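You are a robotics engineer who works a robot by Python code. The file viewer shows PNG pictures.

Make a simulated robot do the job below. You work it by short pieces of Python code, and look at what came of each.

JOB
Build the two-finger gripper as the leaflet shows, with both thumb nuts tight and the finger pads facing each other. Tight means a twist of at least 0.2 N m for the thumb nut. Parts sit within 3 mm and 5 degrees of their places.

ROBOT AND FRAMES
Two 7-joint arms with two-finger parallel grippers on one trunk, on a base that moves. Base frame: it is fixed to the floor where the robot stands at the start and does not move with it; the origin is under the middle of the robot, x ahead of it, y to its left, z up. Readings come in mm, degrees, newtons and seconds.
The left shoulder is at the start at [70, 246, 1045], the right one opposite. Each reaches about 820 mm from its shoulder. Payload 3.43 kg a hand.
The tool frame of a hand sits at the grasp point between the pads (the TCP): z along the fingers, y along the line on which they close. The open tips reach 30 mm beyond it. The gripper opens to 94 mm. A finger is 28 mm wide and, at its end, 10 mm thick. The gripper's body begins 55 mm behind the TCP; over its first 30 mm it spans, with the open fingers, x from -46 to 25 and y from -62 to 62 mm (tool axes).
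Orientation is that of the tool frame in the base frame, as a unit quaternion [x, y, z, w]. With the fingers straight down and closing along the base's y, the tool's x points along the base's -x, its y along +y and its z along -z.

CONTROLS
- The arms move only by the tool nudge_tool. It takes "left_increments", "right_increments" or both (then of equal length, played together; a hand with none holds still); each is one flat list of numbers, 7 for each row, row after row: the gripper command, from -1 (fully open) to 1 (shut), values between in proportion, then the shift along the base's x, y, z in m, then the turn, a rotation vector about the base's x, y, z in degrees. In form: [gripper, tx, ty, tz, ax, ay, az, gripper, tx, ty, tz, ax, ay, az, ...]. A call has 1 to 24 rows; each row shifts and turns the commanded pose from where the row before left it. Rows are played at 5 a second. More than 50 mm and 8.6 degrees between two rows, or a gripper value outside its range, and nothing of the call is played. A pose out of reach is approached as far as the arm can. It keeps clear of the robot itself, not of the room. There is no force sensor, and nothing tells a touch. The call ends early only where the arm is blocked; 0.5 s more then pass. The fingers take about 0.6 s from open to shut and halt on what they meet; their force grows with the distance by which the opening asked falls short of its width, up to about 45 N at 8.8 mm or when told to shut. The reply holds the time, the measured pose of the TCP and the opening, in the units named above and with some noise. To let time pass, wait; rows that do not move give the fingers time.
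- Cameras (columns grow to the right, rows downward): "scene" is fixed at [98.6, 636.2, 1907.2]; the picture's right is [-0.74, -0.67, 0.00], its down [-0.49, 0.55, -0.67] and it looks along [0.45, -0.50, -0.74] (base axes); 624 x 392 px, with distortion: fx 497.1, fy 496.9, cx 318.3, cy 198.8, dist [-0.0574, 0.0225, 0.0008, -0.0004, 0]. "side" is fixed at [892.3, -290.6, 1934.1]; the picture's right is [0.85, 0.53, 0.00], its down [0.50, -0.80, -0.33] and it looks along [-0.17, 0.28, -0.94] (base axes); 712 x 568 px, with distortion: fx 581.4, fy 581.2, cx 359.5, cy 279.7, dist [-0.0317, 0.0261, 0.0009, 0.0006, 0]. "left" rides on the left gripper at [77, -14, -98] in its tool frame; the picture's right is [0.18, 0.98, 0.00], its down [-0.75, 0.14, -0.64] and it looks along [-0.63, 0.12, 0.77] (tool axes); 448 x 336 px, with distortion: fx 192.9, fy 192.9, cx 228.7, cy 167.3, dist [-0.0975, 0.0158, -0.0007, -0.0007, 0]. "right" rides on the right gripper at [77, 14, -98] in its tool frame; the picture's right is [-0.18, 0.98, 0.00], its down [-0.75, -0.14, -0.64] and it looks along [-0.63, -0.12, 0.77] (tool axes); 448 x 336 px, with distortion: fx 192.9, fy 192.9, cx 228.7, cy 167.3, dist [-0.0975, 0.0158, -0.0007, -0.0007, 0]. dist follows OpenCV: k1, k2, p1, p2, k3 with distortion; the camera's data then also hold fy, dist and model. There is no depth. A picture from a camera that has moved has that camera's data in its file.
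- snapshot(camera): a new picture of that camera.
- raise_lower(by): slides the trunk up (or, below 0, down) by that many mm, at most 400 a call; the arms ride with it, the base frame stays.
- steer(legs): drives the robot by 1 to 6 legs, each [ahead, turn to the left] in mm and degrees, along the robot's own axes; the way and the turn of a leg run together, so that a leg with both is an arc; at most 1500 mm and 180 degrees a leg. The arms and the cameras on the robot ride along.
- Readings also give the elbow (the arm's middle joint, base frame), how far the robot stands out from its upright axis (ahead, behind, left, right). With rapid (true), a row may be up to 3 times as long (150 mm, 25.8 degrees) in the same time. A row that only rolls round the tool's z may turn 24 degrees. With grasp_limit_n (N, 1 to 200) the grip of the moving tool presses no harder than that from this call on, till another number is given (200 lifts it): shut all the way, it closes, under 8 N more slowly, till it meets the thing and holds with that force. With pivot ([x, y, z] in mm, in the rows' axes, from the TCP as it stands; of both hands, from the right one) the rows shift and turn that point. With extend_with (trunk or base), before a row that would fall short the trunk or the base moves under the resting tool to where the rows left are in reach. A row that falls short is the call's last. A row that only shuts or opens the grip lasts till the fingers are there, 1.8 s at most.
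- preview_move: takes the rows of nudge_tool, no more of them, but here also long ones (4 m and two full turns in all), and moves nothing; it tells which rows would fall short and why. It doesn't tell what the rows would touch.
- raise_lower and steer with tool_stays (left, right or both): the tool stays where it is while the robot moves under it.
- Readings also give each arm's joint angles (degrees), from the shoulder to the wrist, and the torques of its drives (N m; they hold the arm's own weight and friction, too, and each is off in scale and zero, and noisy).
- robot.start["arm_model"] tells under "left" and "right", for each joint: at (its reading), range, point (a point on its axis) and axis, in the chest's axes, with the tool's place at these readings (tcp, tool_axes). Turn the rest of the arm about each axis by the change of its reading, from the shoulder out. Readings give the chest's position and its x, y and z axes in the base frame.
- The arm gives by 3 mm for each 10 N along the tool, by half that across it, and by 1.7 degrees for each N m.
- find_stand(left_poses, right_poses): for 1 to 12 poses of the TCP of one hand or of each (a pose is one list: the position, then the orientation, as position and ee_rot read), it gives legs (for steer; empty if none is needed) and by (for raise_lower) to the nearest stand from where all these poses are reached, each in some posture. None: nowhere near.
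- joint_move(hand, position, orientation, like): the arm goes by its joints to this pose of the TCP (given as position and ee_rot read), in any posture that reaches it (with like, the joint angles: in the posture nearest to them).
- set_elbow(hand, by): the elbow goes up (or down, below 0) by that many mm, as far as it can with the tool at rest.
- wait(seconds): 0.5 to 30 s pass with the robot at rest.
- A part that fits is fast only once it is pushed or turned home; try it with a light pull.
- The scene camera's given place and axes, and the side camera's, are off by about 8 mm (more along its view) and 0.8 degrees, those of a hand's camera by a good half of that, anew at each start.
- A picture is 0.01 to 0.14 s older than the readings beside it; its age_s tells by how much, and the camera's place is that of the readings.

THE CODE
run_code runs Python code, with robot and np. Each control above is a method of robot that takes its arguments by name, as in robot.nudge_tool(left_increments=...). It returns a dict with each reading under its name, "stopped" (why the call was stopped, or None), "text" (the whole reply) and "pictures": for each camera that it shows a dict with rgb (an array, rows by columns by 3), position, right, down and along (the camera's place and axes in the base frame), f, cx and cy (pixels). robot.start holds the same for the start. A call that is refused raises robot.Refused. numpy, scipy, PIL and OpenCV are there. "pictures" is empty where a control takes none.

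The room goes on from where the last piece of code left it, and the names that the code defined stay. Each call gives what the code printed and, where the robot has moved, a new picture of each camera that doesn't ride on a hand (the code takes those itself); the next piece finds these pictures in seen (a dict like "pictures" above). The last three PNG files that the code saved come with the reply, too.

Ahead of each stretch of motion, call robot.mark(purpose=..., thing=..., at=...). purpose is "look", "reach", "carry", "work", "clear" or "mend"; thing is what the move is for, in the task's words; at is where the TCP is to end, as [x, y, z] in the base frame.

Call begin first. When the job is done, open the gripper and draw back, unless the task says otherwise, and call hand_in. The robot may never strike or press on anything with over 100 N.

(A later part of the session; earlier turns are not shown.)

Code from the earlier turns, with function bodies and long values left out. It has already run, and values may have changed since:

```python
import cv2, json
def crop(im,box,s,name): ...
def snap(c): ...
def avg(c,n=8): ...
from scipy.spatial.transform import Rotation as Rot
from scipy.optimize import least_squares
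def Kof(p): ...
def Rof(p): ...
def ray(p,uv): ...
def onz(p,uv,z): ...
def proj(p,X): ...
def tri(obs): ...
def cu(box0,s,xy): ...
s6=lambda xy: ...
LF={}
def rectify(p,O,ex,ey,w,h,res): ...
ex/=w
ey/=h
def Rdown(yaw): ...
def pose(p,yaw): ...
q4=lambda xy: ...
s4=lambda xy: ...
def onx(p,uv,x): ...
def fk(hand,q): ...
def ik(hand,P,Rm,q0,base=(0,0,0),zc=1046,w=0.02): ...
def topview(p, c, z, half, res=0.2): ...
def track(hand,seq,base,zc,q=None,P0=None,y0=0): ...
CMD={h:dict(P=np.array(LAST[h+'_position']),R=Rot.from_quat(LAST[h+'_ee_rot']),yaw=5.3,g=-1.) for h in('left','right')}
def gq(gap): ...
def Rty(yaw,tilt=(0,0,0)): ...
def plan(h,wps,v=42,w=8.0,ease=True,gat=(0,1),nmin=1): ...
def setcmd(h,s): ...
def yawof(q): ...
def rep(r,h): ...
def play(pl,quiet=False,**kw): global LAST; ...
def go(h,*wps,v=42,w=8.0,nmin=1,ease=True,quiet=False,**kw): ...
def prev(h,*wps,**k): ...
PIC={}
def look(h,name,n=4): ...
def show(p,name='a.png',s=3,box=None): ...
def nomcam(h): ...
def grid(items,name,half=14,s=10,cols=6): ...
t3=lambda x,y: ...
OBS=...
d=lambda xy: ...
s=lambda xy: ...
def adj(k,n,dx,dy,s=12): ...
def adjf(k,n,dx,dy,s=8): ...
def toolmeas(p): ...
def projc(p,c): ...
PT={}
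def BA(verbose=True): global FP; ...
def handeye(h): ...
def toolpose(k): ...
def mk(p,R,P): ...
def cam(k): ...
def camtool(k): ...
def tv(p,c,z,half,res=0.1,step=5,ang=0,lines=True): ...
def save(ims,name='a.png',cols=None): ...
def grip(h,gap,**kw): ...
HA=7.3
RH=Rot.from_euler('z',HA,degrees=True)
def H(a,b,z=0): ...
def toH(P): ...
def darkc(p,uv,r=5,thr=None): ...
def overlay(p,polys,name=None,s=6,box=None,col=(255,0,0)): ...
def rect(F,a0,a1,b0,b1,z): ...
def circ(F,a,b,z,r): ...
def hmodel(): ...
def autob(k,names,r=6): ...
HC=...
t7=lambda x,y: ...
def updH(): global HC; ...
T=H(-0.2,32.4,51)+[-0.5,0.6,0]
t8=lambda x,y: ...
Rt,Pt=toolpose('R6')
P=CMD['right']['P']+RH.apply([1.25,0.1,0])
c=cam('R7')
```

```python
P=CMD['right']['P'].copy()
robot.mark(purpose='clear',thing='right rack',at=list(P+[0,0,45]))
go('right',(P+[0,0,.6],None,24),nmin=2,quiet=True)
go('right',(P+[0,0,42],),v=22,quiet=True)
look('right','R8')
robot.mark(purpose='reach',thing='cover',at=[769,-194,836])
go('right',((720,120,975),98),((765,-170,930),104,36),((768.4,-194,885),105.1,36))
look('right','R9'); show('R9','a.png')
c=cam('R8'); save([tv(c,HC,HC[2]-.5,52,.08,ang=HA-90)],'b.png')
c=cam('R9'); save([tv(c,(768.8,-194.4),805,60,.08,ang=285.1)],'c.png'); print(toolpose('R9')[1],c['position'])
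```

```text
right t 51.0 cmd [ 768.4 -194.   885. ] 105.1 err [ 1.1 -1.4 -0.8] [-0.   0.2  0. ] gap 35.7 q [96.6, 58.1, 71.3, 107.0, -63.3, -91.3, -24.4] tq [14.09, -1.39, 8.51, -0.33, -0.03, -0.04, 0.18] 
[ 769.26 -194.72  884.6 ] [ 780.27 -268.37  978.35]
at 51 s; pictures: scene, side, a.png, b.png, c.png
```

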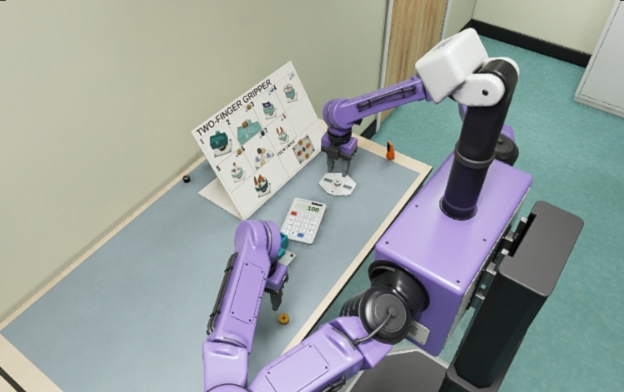

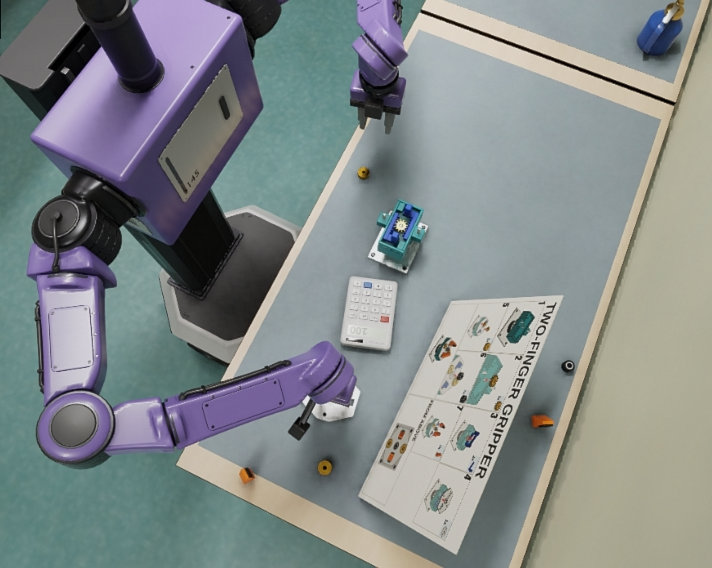

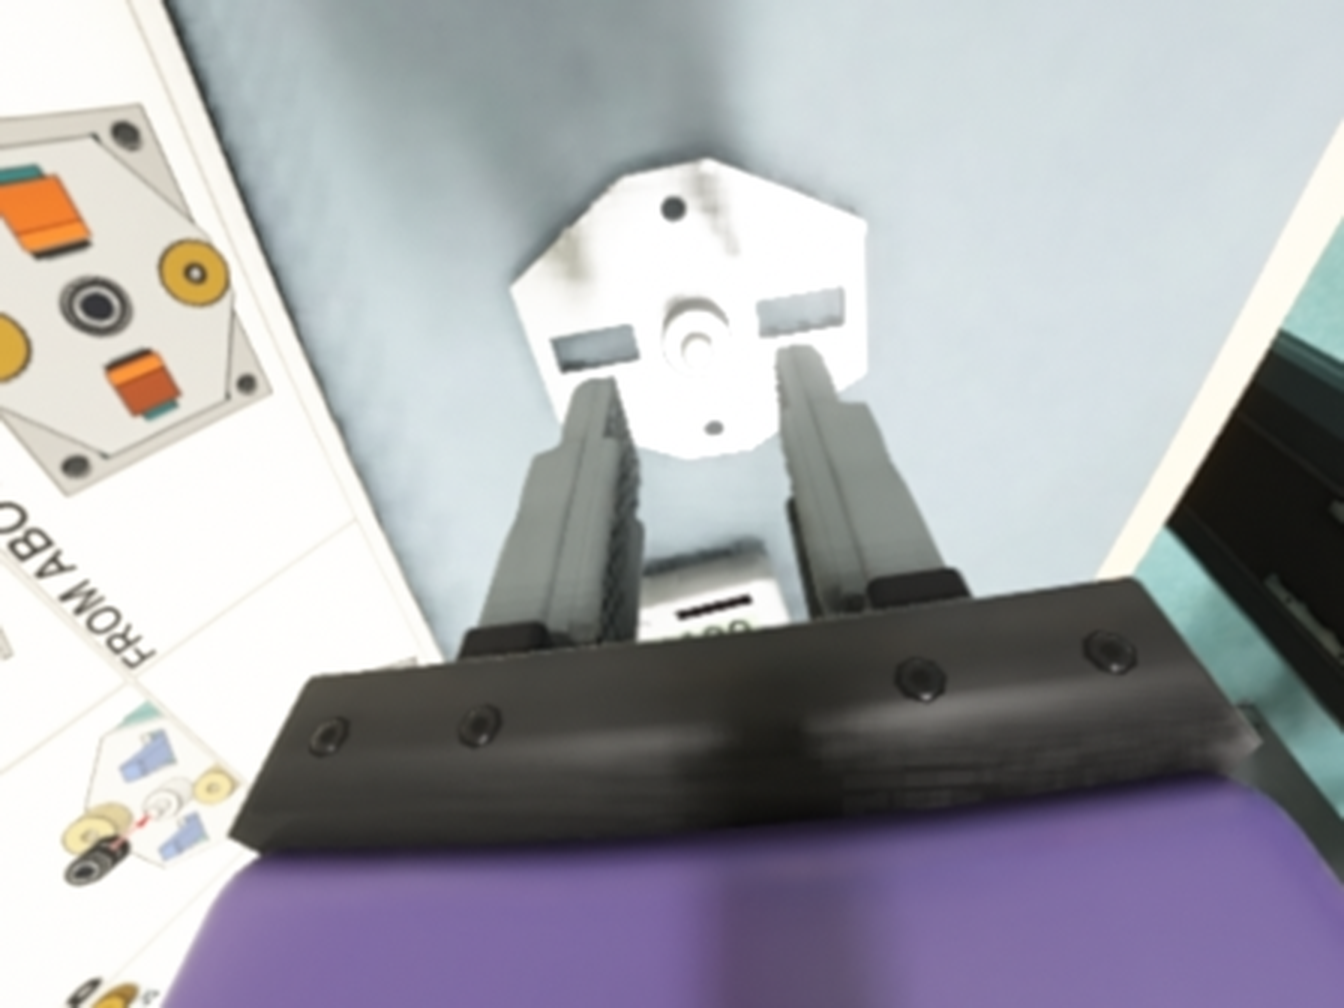

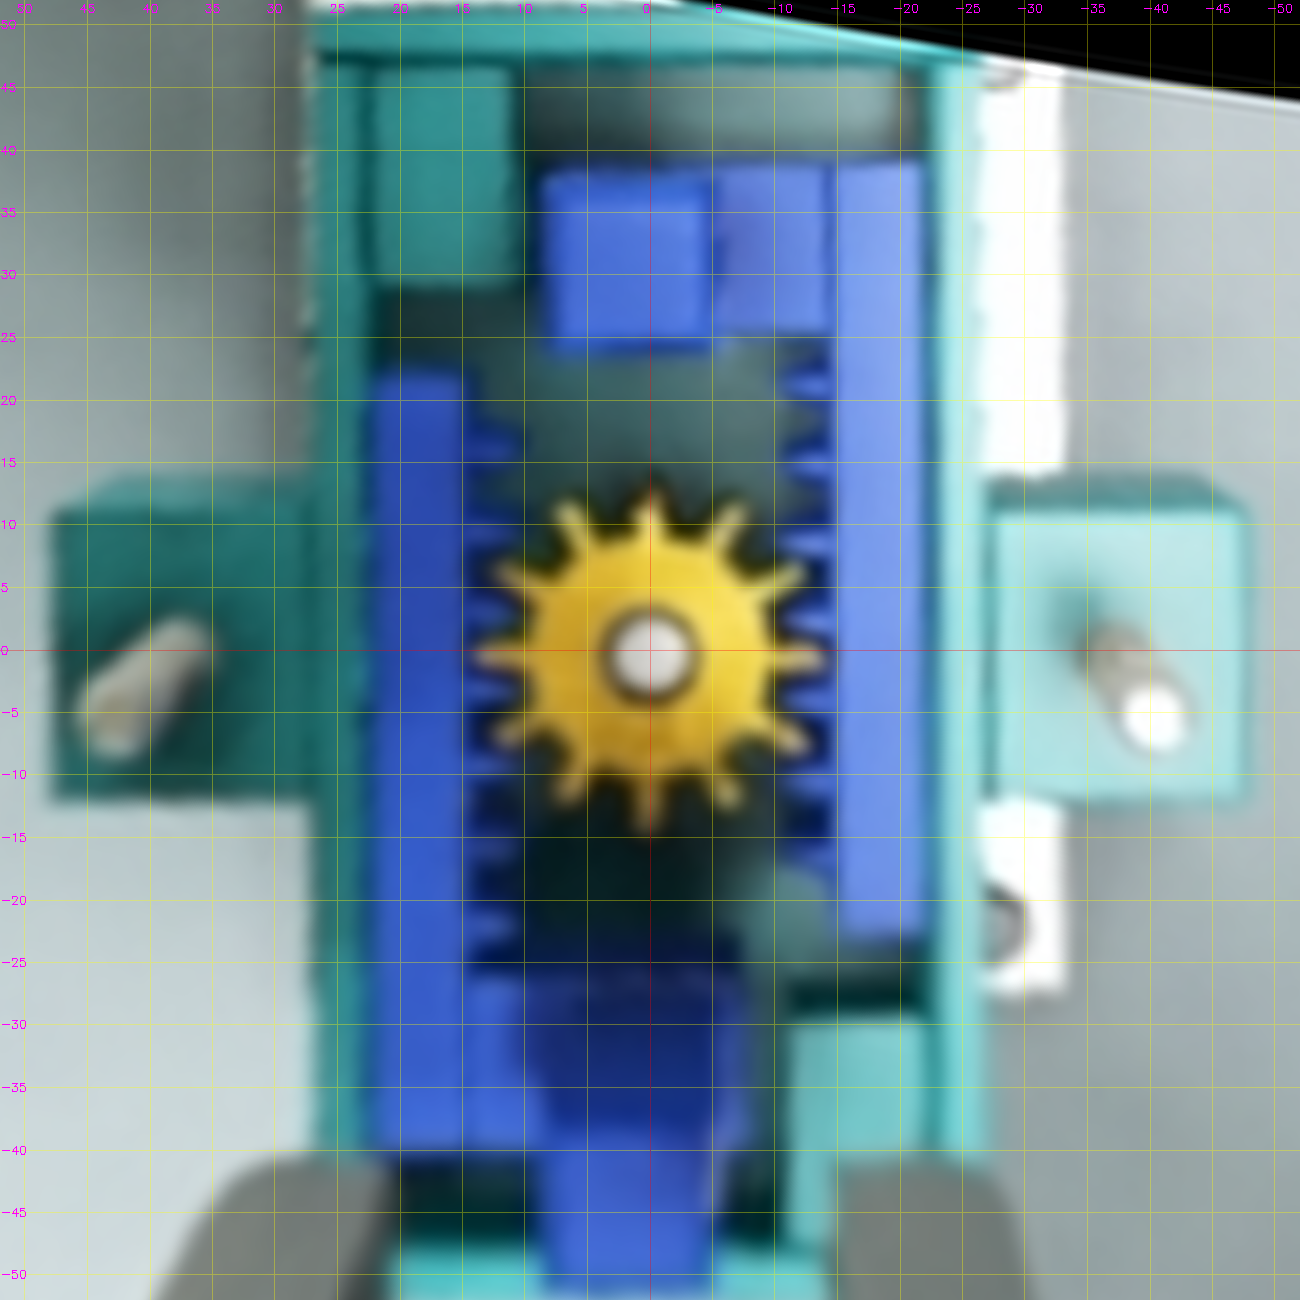

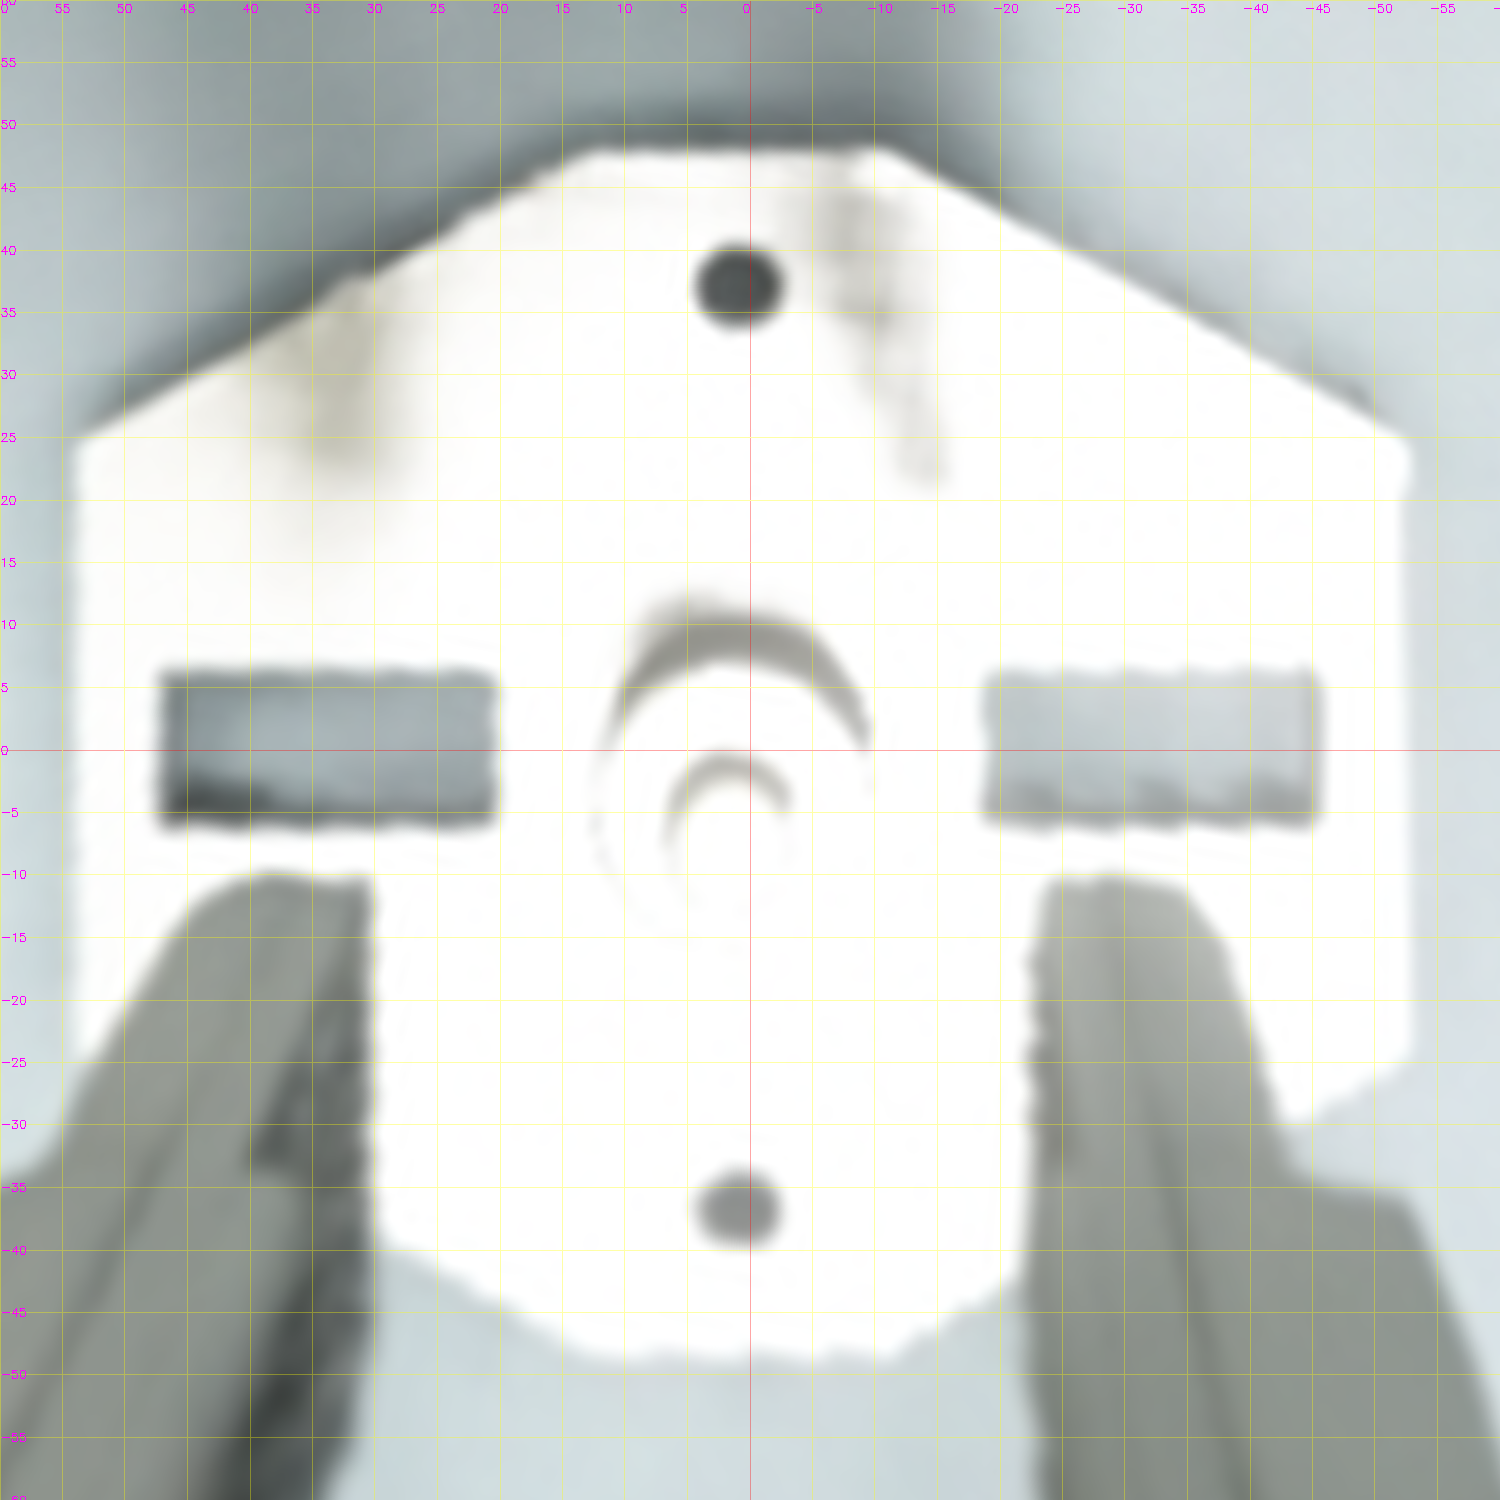

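```python
go('right',((768.7,-193.5,855),105.1,34),((768.7,-193.5,836.5),105.1,34),v=22,quiet=True)
look('right','R10')
grip('right',0,grasp_limit_n=45)
look('right','R11')
save([tv(camtool(k),(0,0),31.3,60,.13) for k in('R10','R11')],'a.png')
# leaflet top view by homography
p=PIC['R9']; src=[t3(124,134),t3(246,384),t3(76,467),t3(195,273),t3(95,306)]
dst=np.array([[50.8,-36],[-50.8,-36],[-50.8,36],[0,-37],[0,0]])
c=cam('R9')
def plane_fit(x):
    R=Rot.from_rotvec(x[:3]).as_matrix(); X=(np.c_[dst*0.683,np.zeros(len(dst))])@R.T+x[3:]
    return (proj(c,X)-np.array(src)).ravel()
R0=np.c_[ex,-ey,np.cross(ex,-ey)]; s=least_squares(plane_fit,np.r_[Rot.from_matrix(R0).as_rotvec(),LF['TL']+ex*308+ey*255]); print(s.fun.round(2),s.x[3:])
R=Rot.from_rotvec(s.x[:3]).as_matrix(); im=rectify(c,s.x[3:]+0.683*(-60*R[:,0]+45*R[:,1]),R[:,0]*.683,-R[:,1]*.683,120,100,.08); im=np.ascontiguousarray(im)
for v in range(-55,60,5):
    i=int((v+60)/.08); cv2.line(im,(i,540),(i,585),(0,0,255),1); cv2.putText(im,str(v),(i-10,400),0,.5,(0,0,255),1)
save([im],'b.png'); show('R9','c.png',8,(0,215,110,336))
```

```text
right t 52.9 cmd [ 768.7 -193.5  836.5] 105.1 err [ 0.6 -1.1  1. ] [-0.1  0.1  0. ] gap 20.6 q [92.2, 56.0, 68.7, 104.3, -69.4, -84.1, -26.8] tq [14.5, -0.6, 8.24, 0.22, -0.13, -0.07, 0.2] 
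[ 0.05  0.07  0.22 -0.14 -0.18  0.07 -0.27 -0.11  0.19  0.07] [ 923.99 -210.11  844.89]
at 53 s; pictures: scene, side, a.png, b.png, c.png
```

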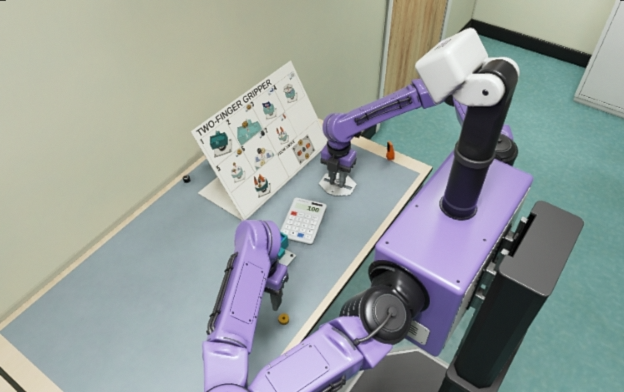

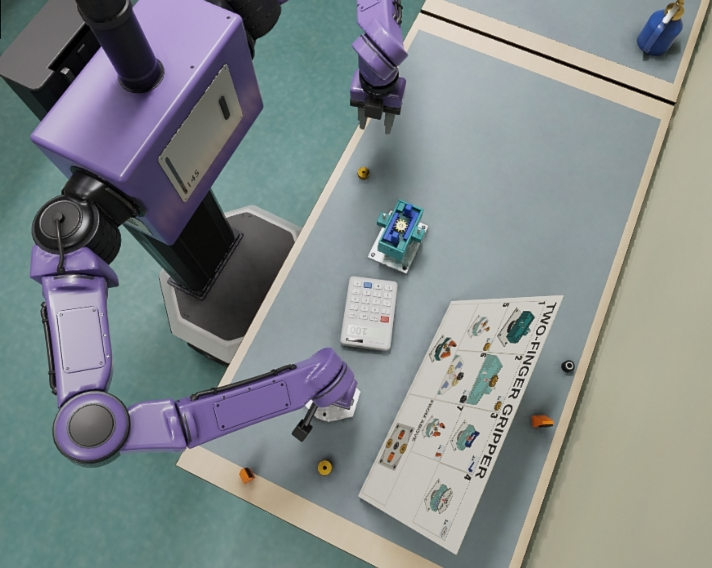

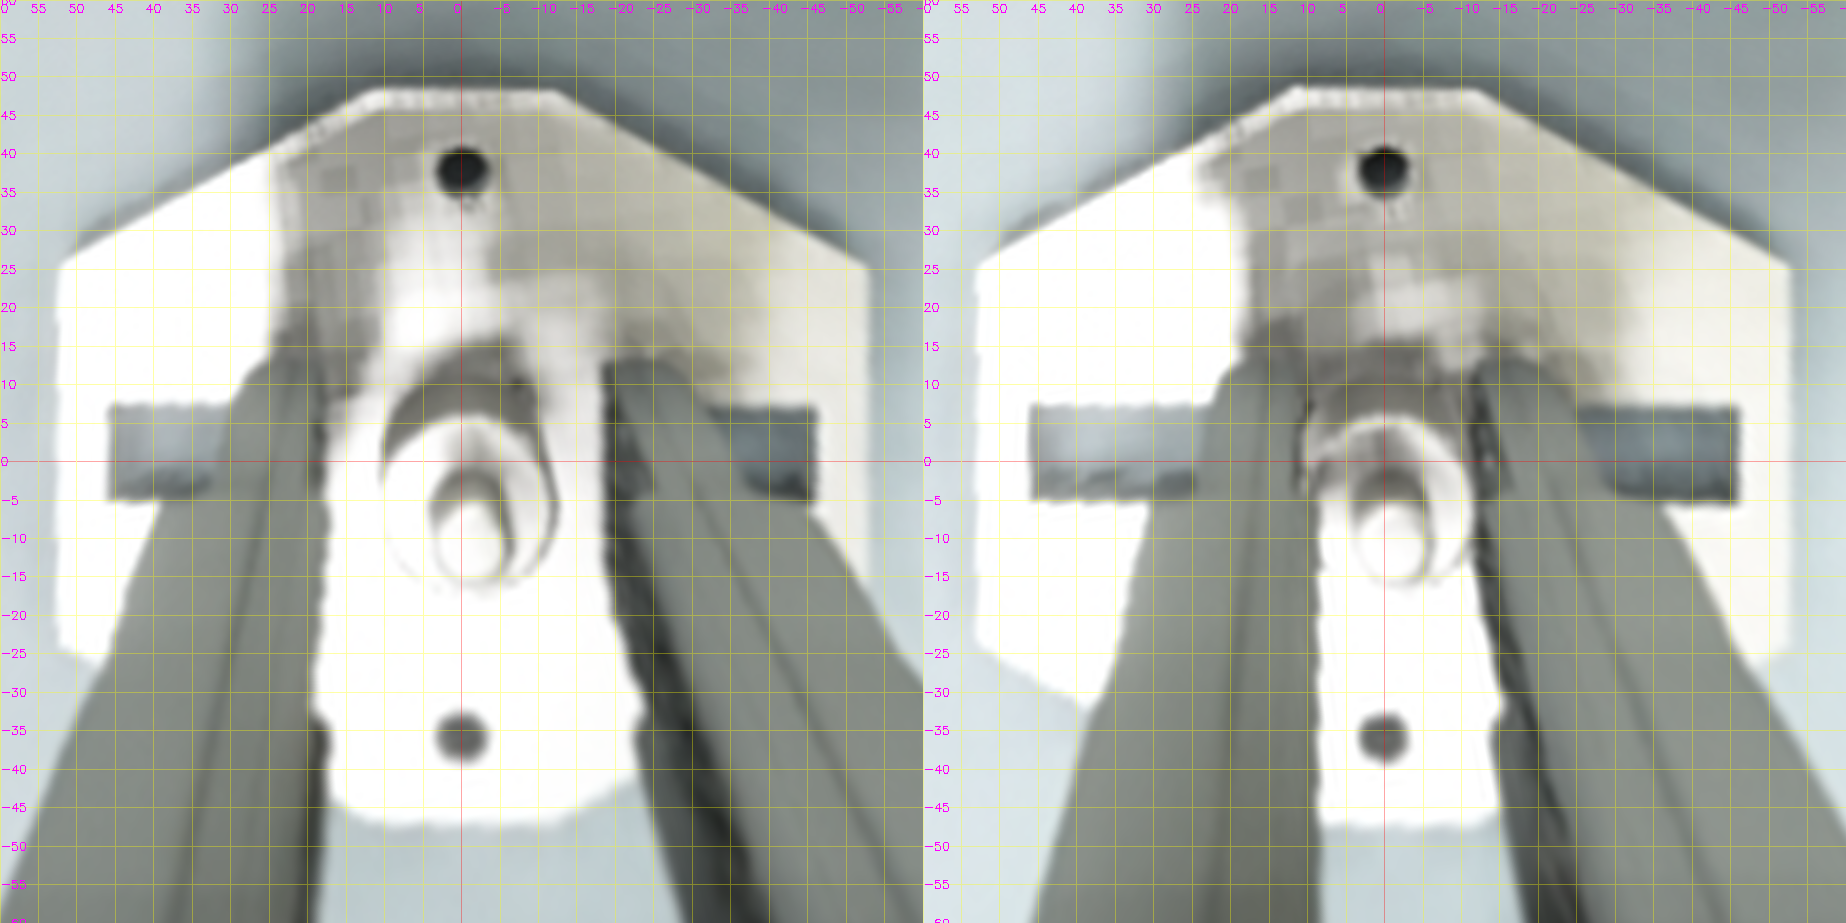

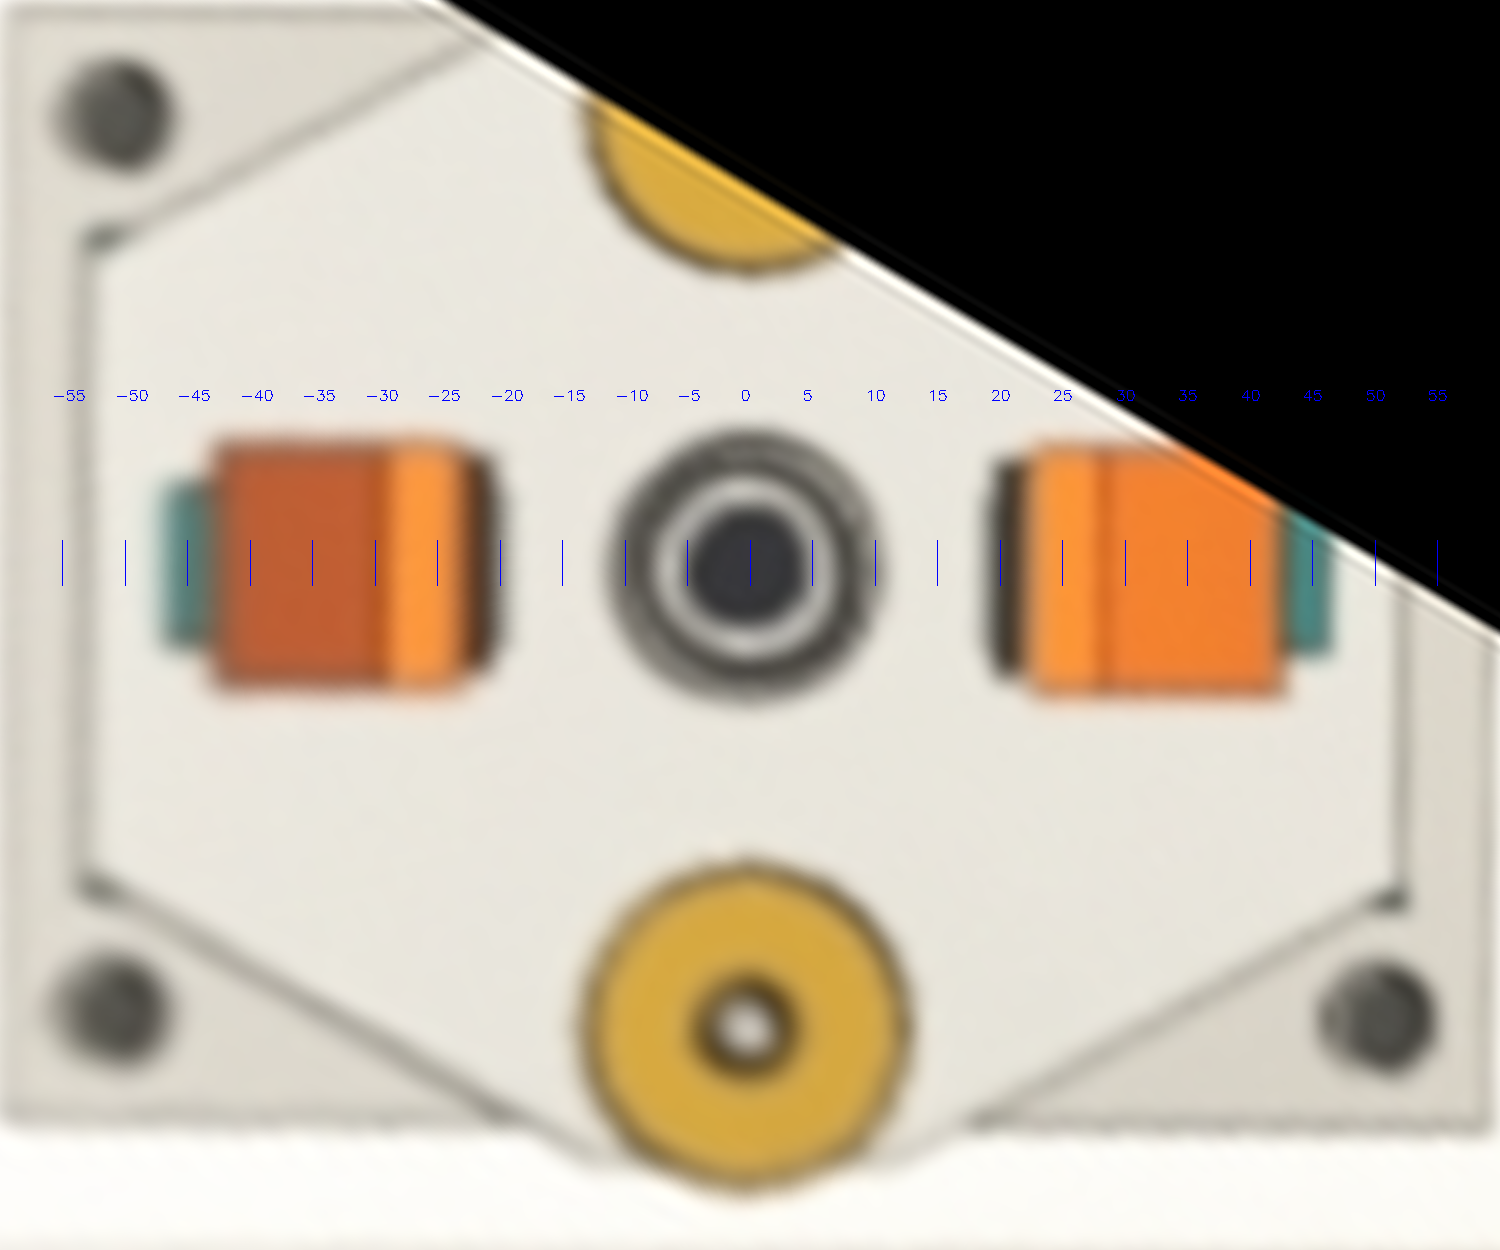

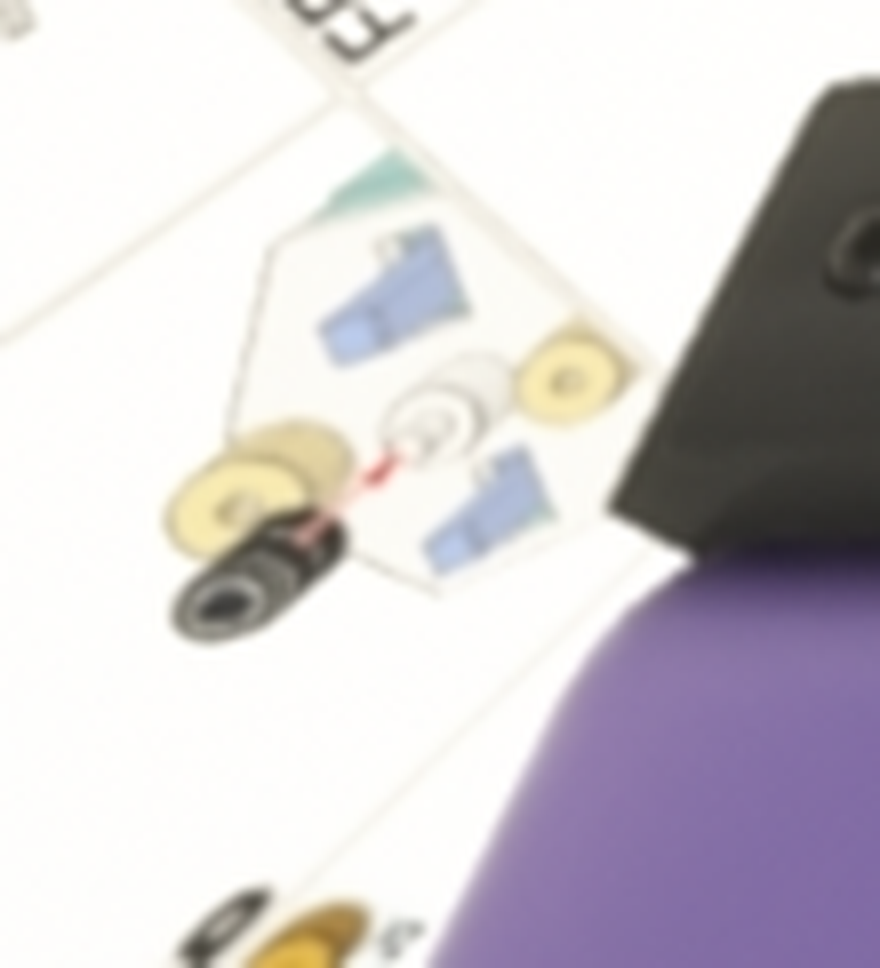

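```python
robot.mark(purpose='carry',thing='cover',at=list(H(0,0,35)))
T=H(-0.5,0,64)+[0.3,0.8,-0.8]
go('right',((766,-190,880),108),((745,-60,970),145),((T[0]+3,T[1]-25,975),183),((T[0],T[1],968),187.3),(T,187.3))
look('right','R12'); show('R12','a.png')
overlay(cam('R12'),hmodel(),'b.png',7,(110,40,350,220));
```

```text
right t 56.1 cmd [713.9 152.6 951.1] 187.3 err [ 2.1 -2.7  0.4] [0.1 0.  0. ] gap 20.6 q [92.8, 1.4, 85.9, 78.9, -53.6, -104.6, -71.7] tq [16.69, 0.56, 8.79, -0.34, -0.1, 0.07, 0.11]
at 56 s; pictures: scene, side, a.png, b.png
```

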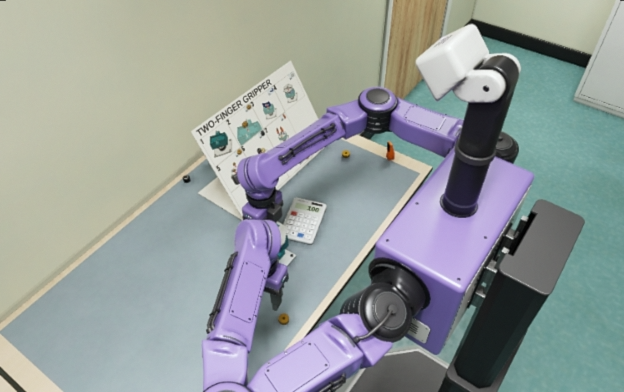

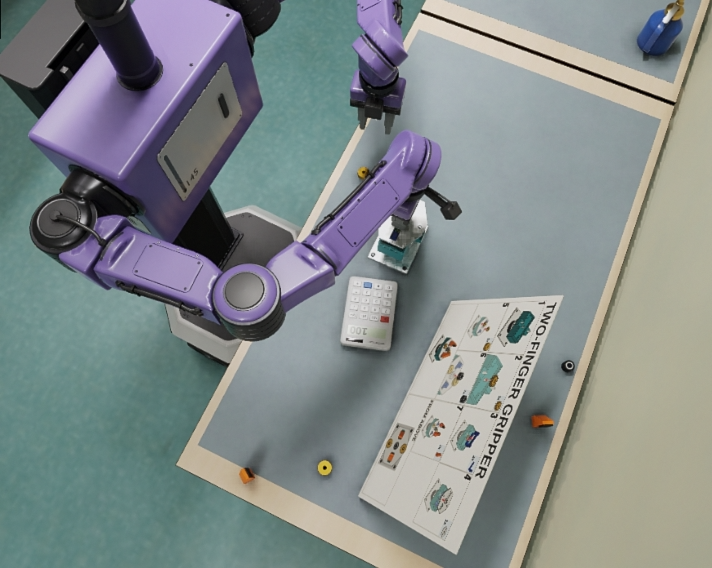

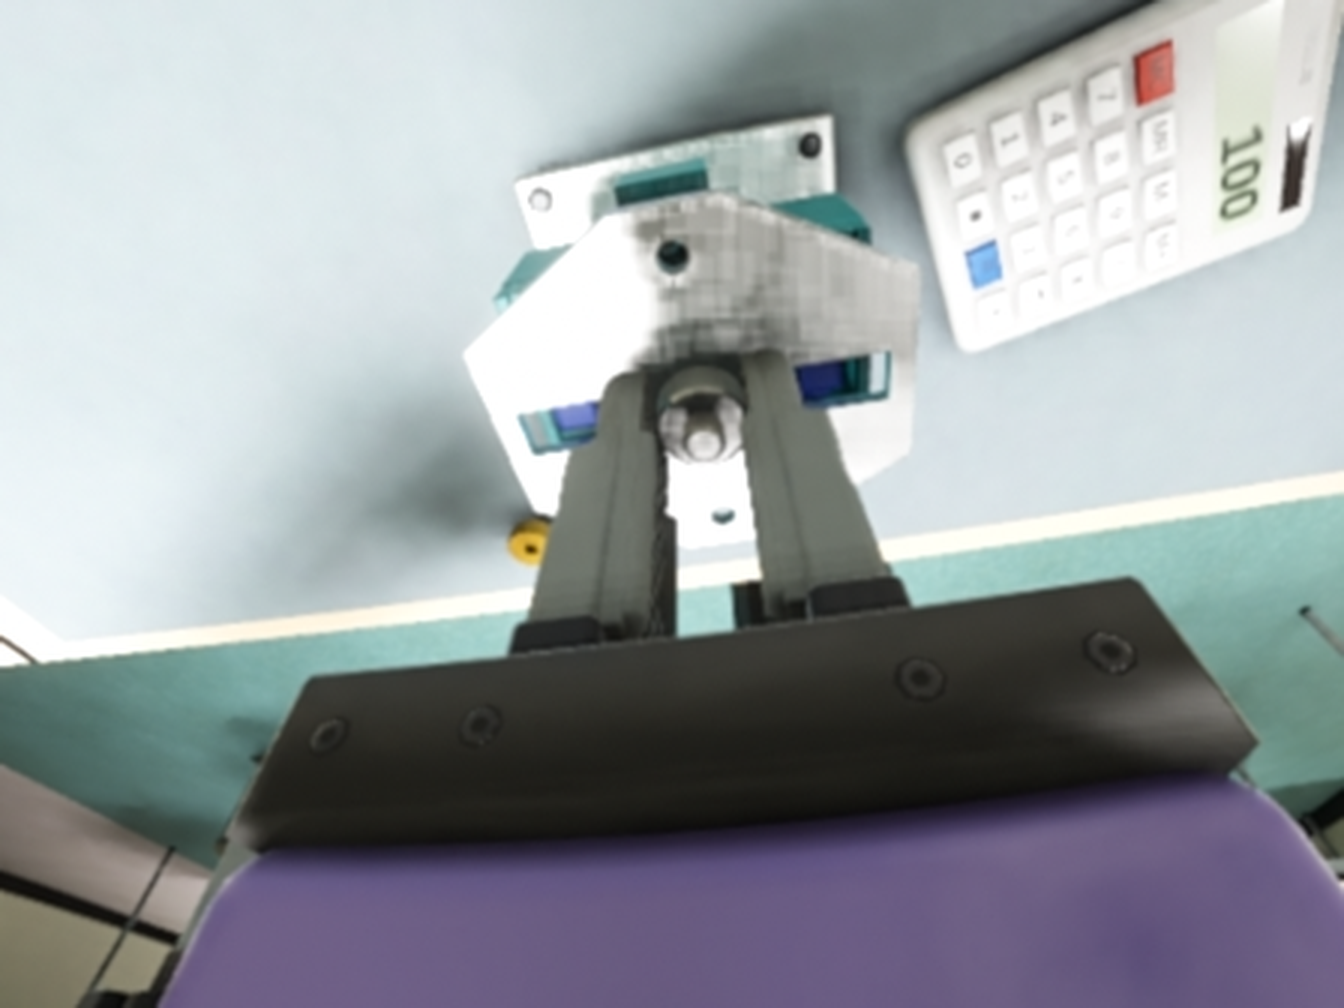

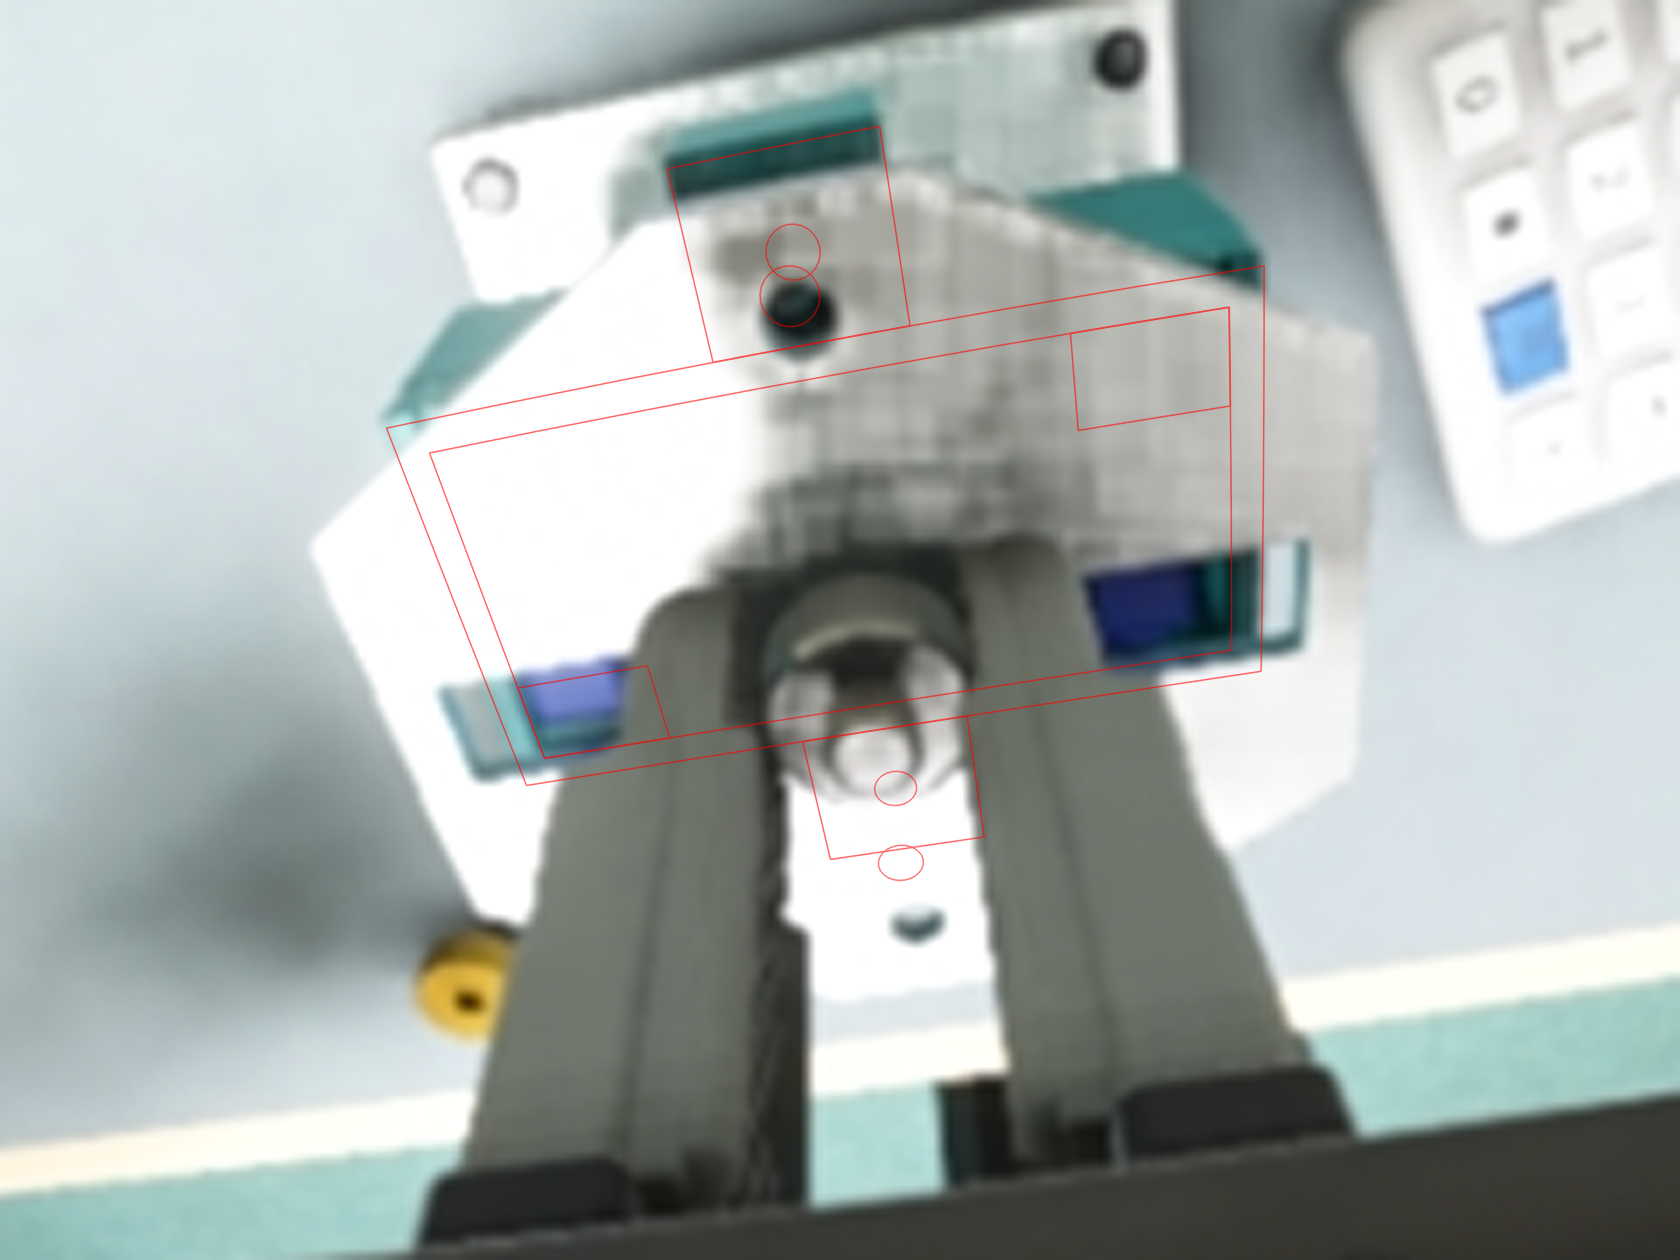

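```python
t7=lambda x,y:cu((110,40),7,(x,y))
OBS['R12']={'bFL':t7(491,186),'bFR':t7(1120,58),'hFL':t7(381,421),'hFR':t7(1262,259),'eFL':t7(664,161),'eFR':t7(878,120),'nutA':t7(468,1000),'blue':t7(1525,338),'red':t3(1155,73)}
for k in('R9','R10'):
    c=cam(k); OBS[k]={n:tuple(darkc(PIC[k],darkc(PIC[k],proj(c,PT[n])[0],8),8)) for n in('cH1','cH2')}
BA(); updH(); print(HC)
Rt,Pt=toolpose('R12'); print('tcp',toH(Pt),yawof(Rt.as_quat()))
zc=toolpose('R10')[1][2]-(PT['cH1'][2]+PT['cH2'][2])/2; print(zc)
for k in('R10','R11','R12'):
    ct=camtool(k); hs=[onz(ct,darkc(PIC[k],darkc(PIC[k],proj(ct,[x,0,zc])[0],8),8),zc) for x in(37.5,-36.3)]
    print(k,hs,[toH(Pt+Rt.apply(h)) for h in hs])
c=cam('R12')
save([tv(c,HC,Pt[2]-zc,58,.08,ang=HA)],'a.png')
grid([('R12',uv,n) for n,uv in OBS['R12'].items()],'b.png',half=10,s=12)
```

```text
rms 0.18824440082753668 big [('S0', 'studF', array([-0. , -0.9])), ('L1', 'mn', array([-0.8, -0.5]))]
left [-0.31 -4.14  4.54  0.31  0.04 -0.44] [0.34 0.21 0.63 0.05 0.08 0.07]
right [-3.01 -5.39  4.54 -0.46 -0.28 -0.3 ] [0.36 0.24 0.64 0.07 0.09 0.07]
scene [ 2.08 -2.79  3.73  0.27 -0.19 -0.14] [4.76 3.38 5.38 0.2  0.25 0.11]
side [ 0.22 -5.11  5.46 -0.04 -0.43 -0.01] [4.07 3.74 2.15 0.18 0.2  0.08]
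fp [13.55 29.83  0.83] [0.12 0.5  0.14]
R2 [-0.05  0.14 -0.08  0.01  0.01 -0.02] tcp-cmd [ 0.78 -1.23 -0.55]
R3 [ 0.16  0.24 -0.64  0.01  0.01  0.02] tcp-cmd [ 0.66 -0.12 -0.23]
R6 [-0.5  -0.32  0.17  0.   -0.01  0.02] tcp-cmd [-0.46 -0.6   1.06]
R12 [-0.66  0.03  0.05 -0.03  0.06  0.03] tcp-cmd [ 1.05 -2.24  0.31]
R9 [-0.16 -0.28 -0.06 -0.01  0.    0.  ] tcp-cmd [ 0.7  -1.   -0.46]
R10 [-0.15  0.32  0.02  0.    0.   -0.  ] tcp-cmd [ 0.43 -0.62  0.35]
bFL [743.44 207.06 809.46] [0.31 0.29 1.08]
bFR [756.53 106.52 808.77] [0.28 0.33 1.07]
bNL [672.04 197.72 808.92] [0.37 0.44 0.9 ]
bNR [685.04  96.9  808.91] [0.31 0.26 0.86]
blue [712.45  32.93 812.59] [0.25 0.28 0.74]
cH1 [ 759.59 -158.7   804.56] [0.31 0.34 0.74]
cH2 [ 779.05 -230.14  804.44] [0.35 0.33 0.84]
eFL [760.07 169.69 887.85] [0.28 0.24 0.74]
eFR [763.1  146.75 888.14] [0.28 0.24 0.75]
eNL [665.55 157.29 888.56] [0.32 0.24 0.8 ]
eNR [668.44 134.44 888.32] [0.31 0.25 0.8 ]
hFL [733.89 206.69 887.96] [0.27 0.24 0.7 ]
hFR [747.28 104.31 887.91] [0.24 0.25 0.69]
hNL [680.85 199.79 887.92] [0.28 0.24 0.67]
mc [ 607.12 -405.56  798.91] [0.55 0.95 1.49]
nutA [567.14 248.62 814.35] [0.35 0.36 0.79]
nutB [ 832.98 -311.24  814.73] [0.68 0.51 1.05]
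pNL [661.95 204.52 808.41] [0.48 0.86 1.22]
pNR [677.69  87.56 806.77] [0.9  0.31 2.03]
pin [714.39 151.84 886.32] [0.35 0.3  0.88]
pin2 [714.16 152.02 887.51] [0.27 0.24 0.77]
pinion [572.38 140.11 810.13] [0.3  0.34 0.92]
r2post [ 664.97 -316.59  829.44] [1.55 3.11 6.76]
red [779.94 -11.19 816.31] [0.29 0.33 0.75]
studF [750.94 156.76 905.75] [0.26 0.22 0.68]
studN [677.47 147.08 905.73] [0.25 0.21 0.66]
tc [ 594.21 -456.35  800.56] [0.62 1.05 1.41]
[714.21 151.89 887.93]
tcp [ 0.55 -1.65 63.52] -172.64833020219234
32.350583291098474
R10 [array([37.43, -0.25, 32.35]), array([-36.79,  -0.13,  32.35])] [array([37.95, -1.33, 31.14]), array([-36.26,  -1.52,  31.2 ])]
R11 [array([37.47,  0.03, 32.35]), array([-36.85,   0.08,  32.35])] [array([38.  , -1.62, 31.14]), array([-36.33,  -1.74,  31.2 ])]
R12 [array([37.53,  0.  , 32.35]), array([-37.66,   0.06,  32.35])] [array([38.05, -1.59, 31.14]), array([-37.14,  -1.72,  31.2 ])]
at 56 s; pictures: a.png, b.png
```

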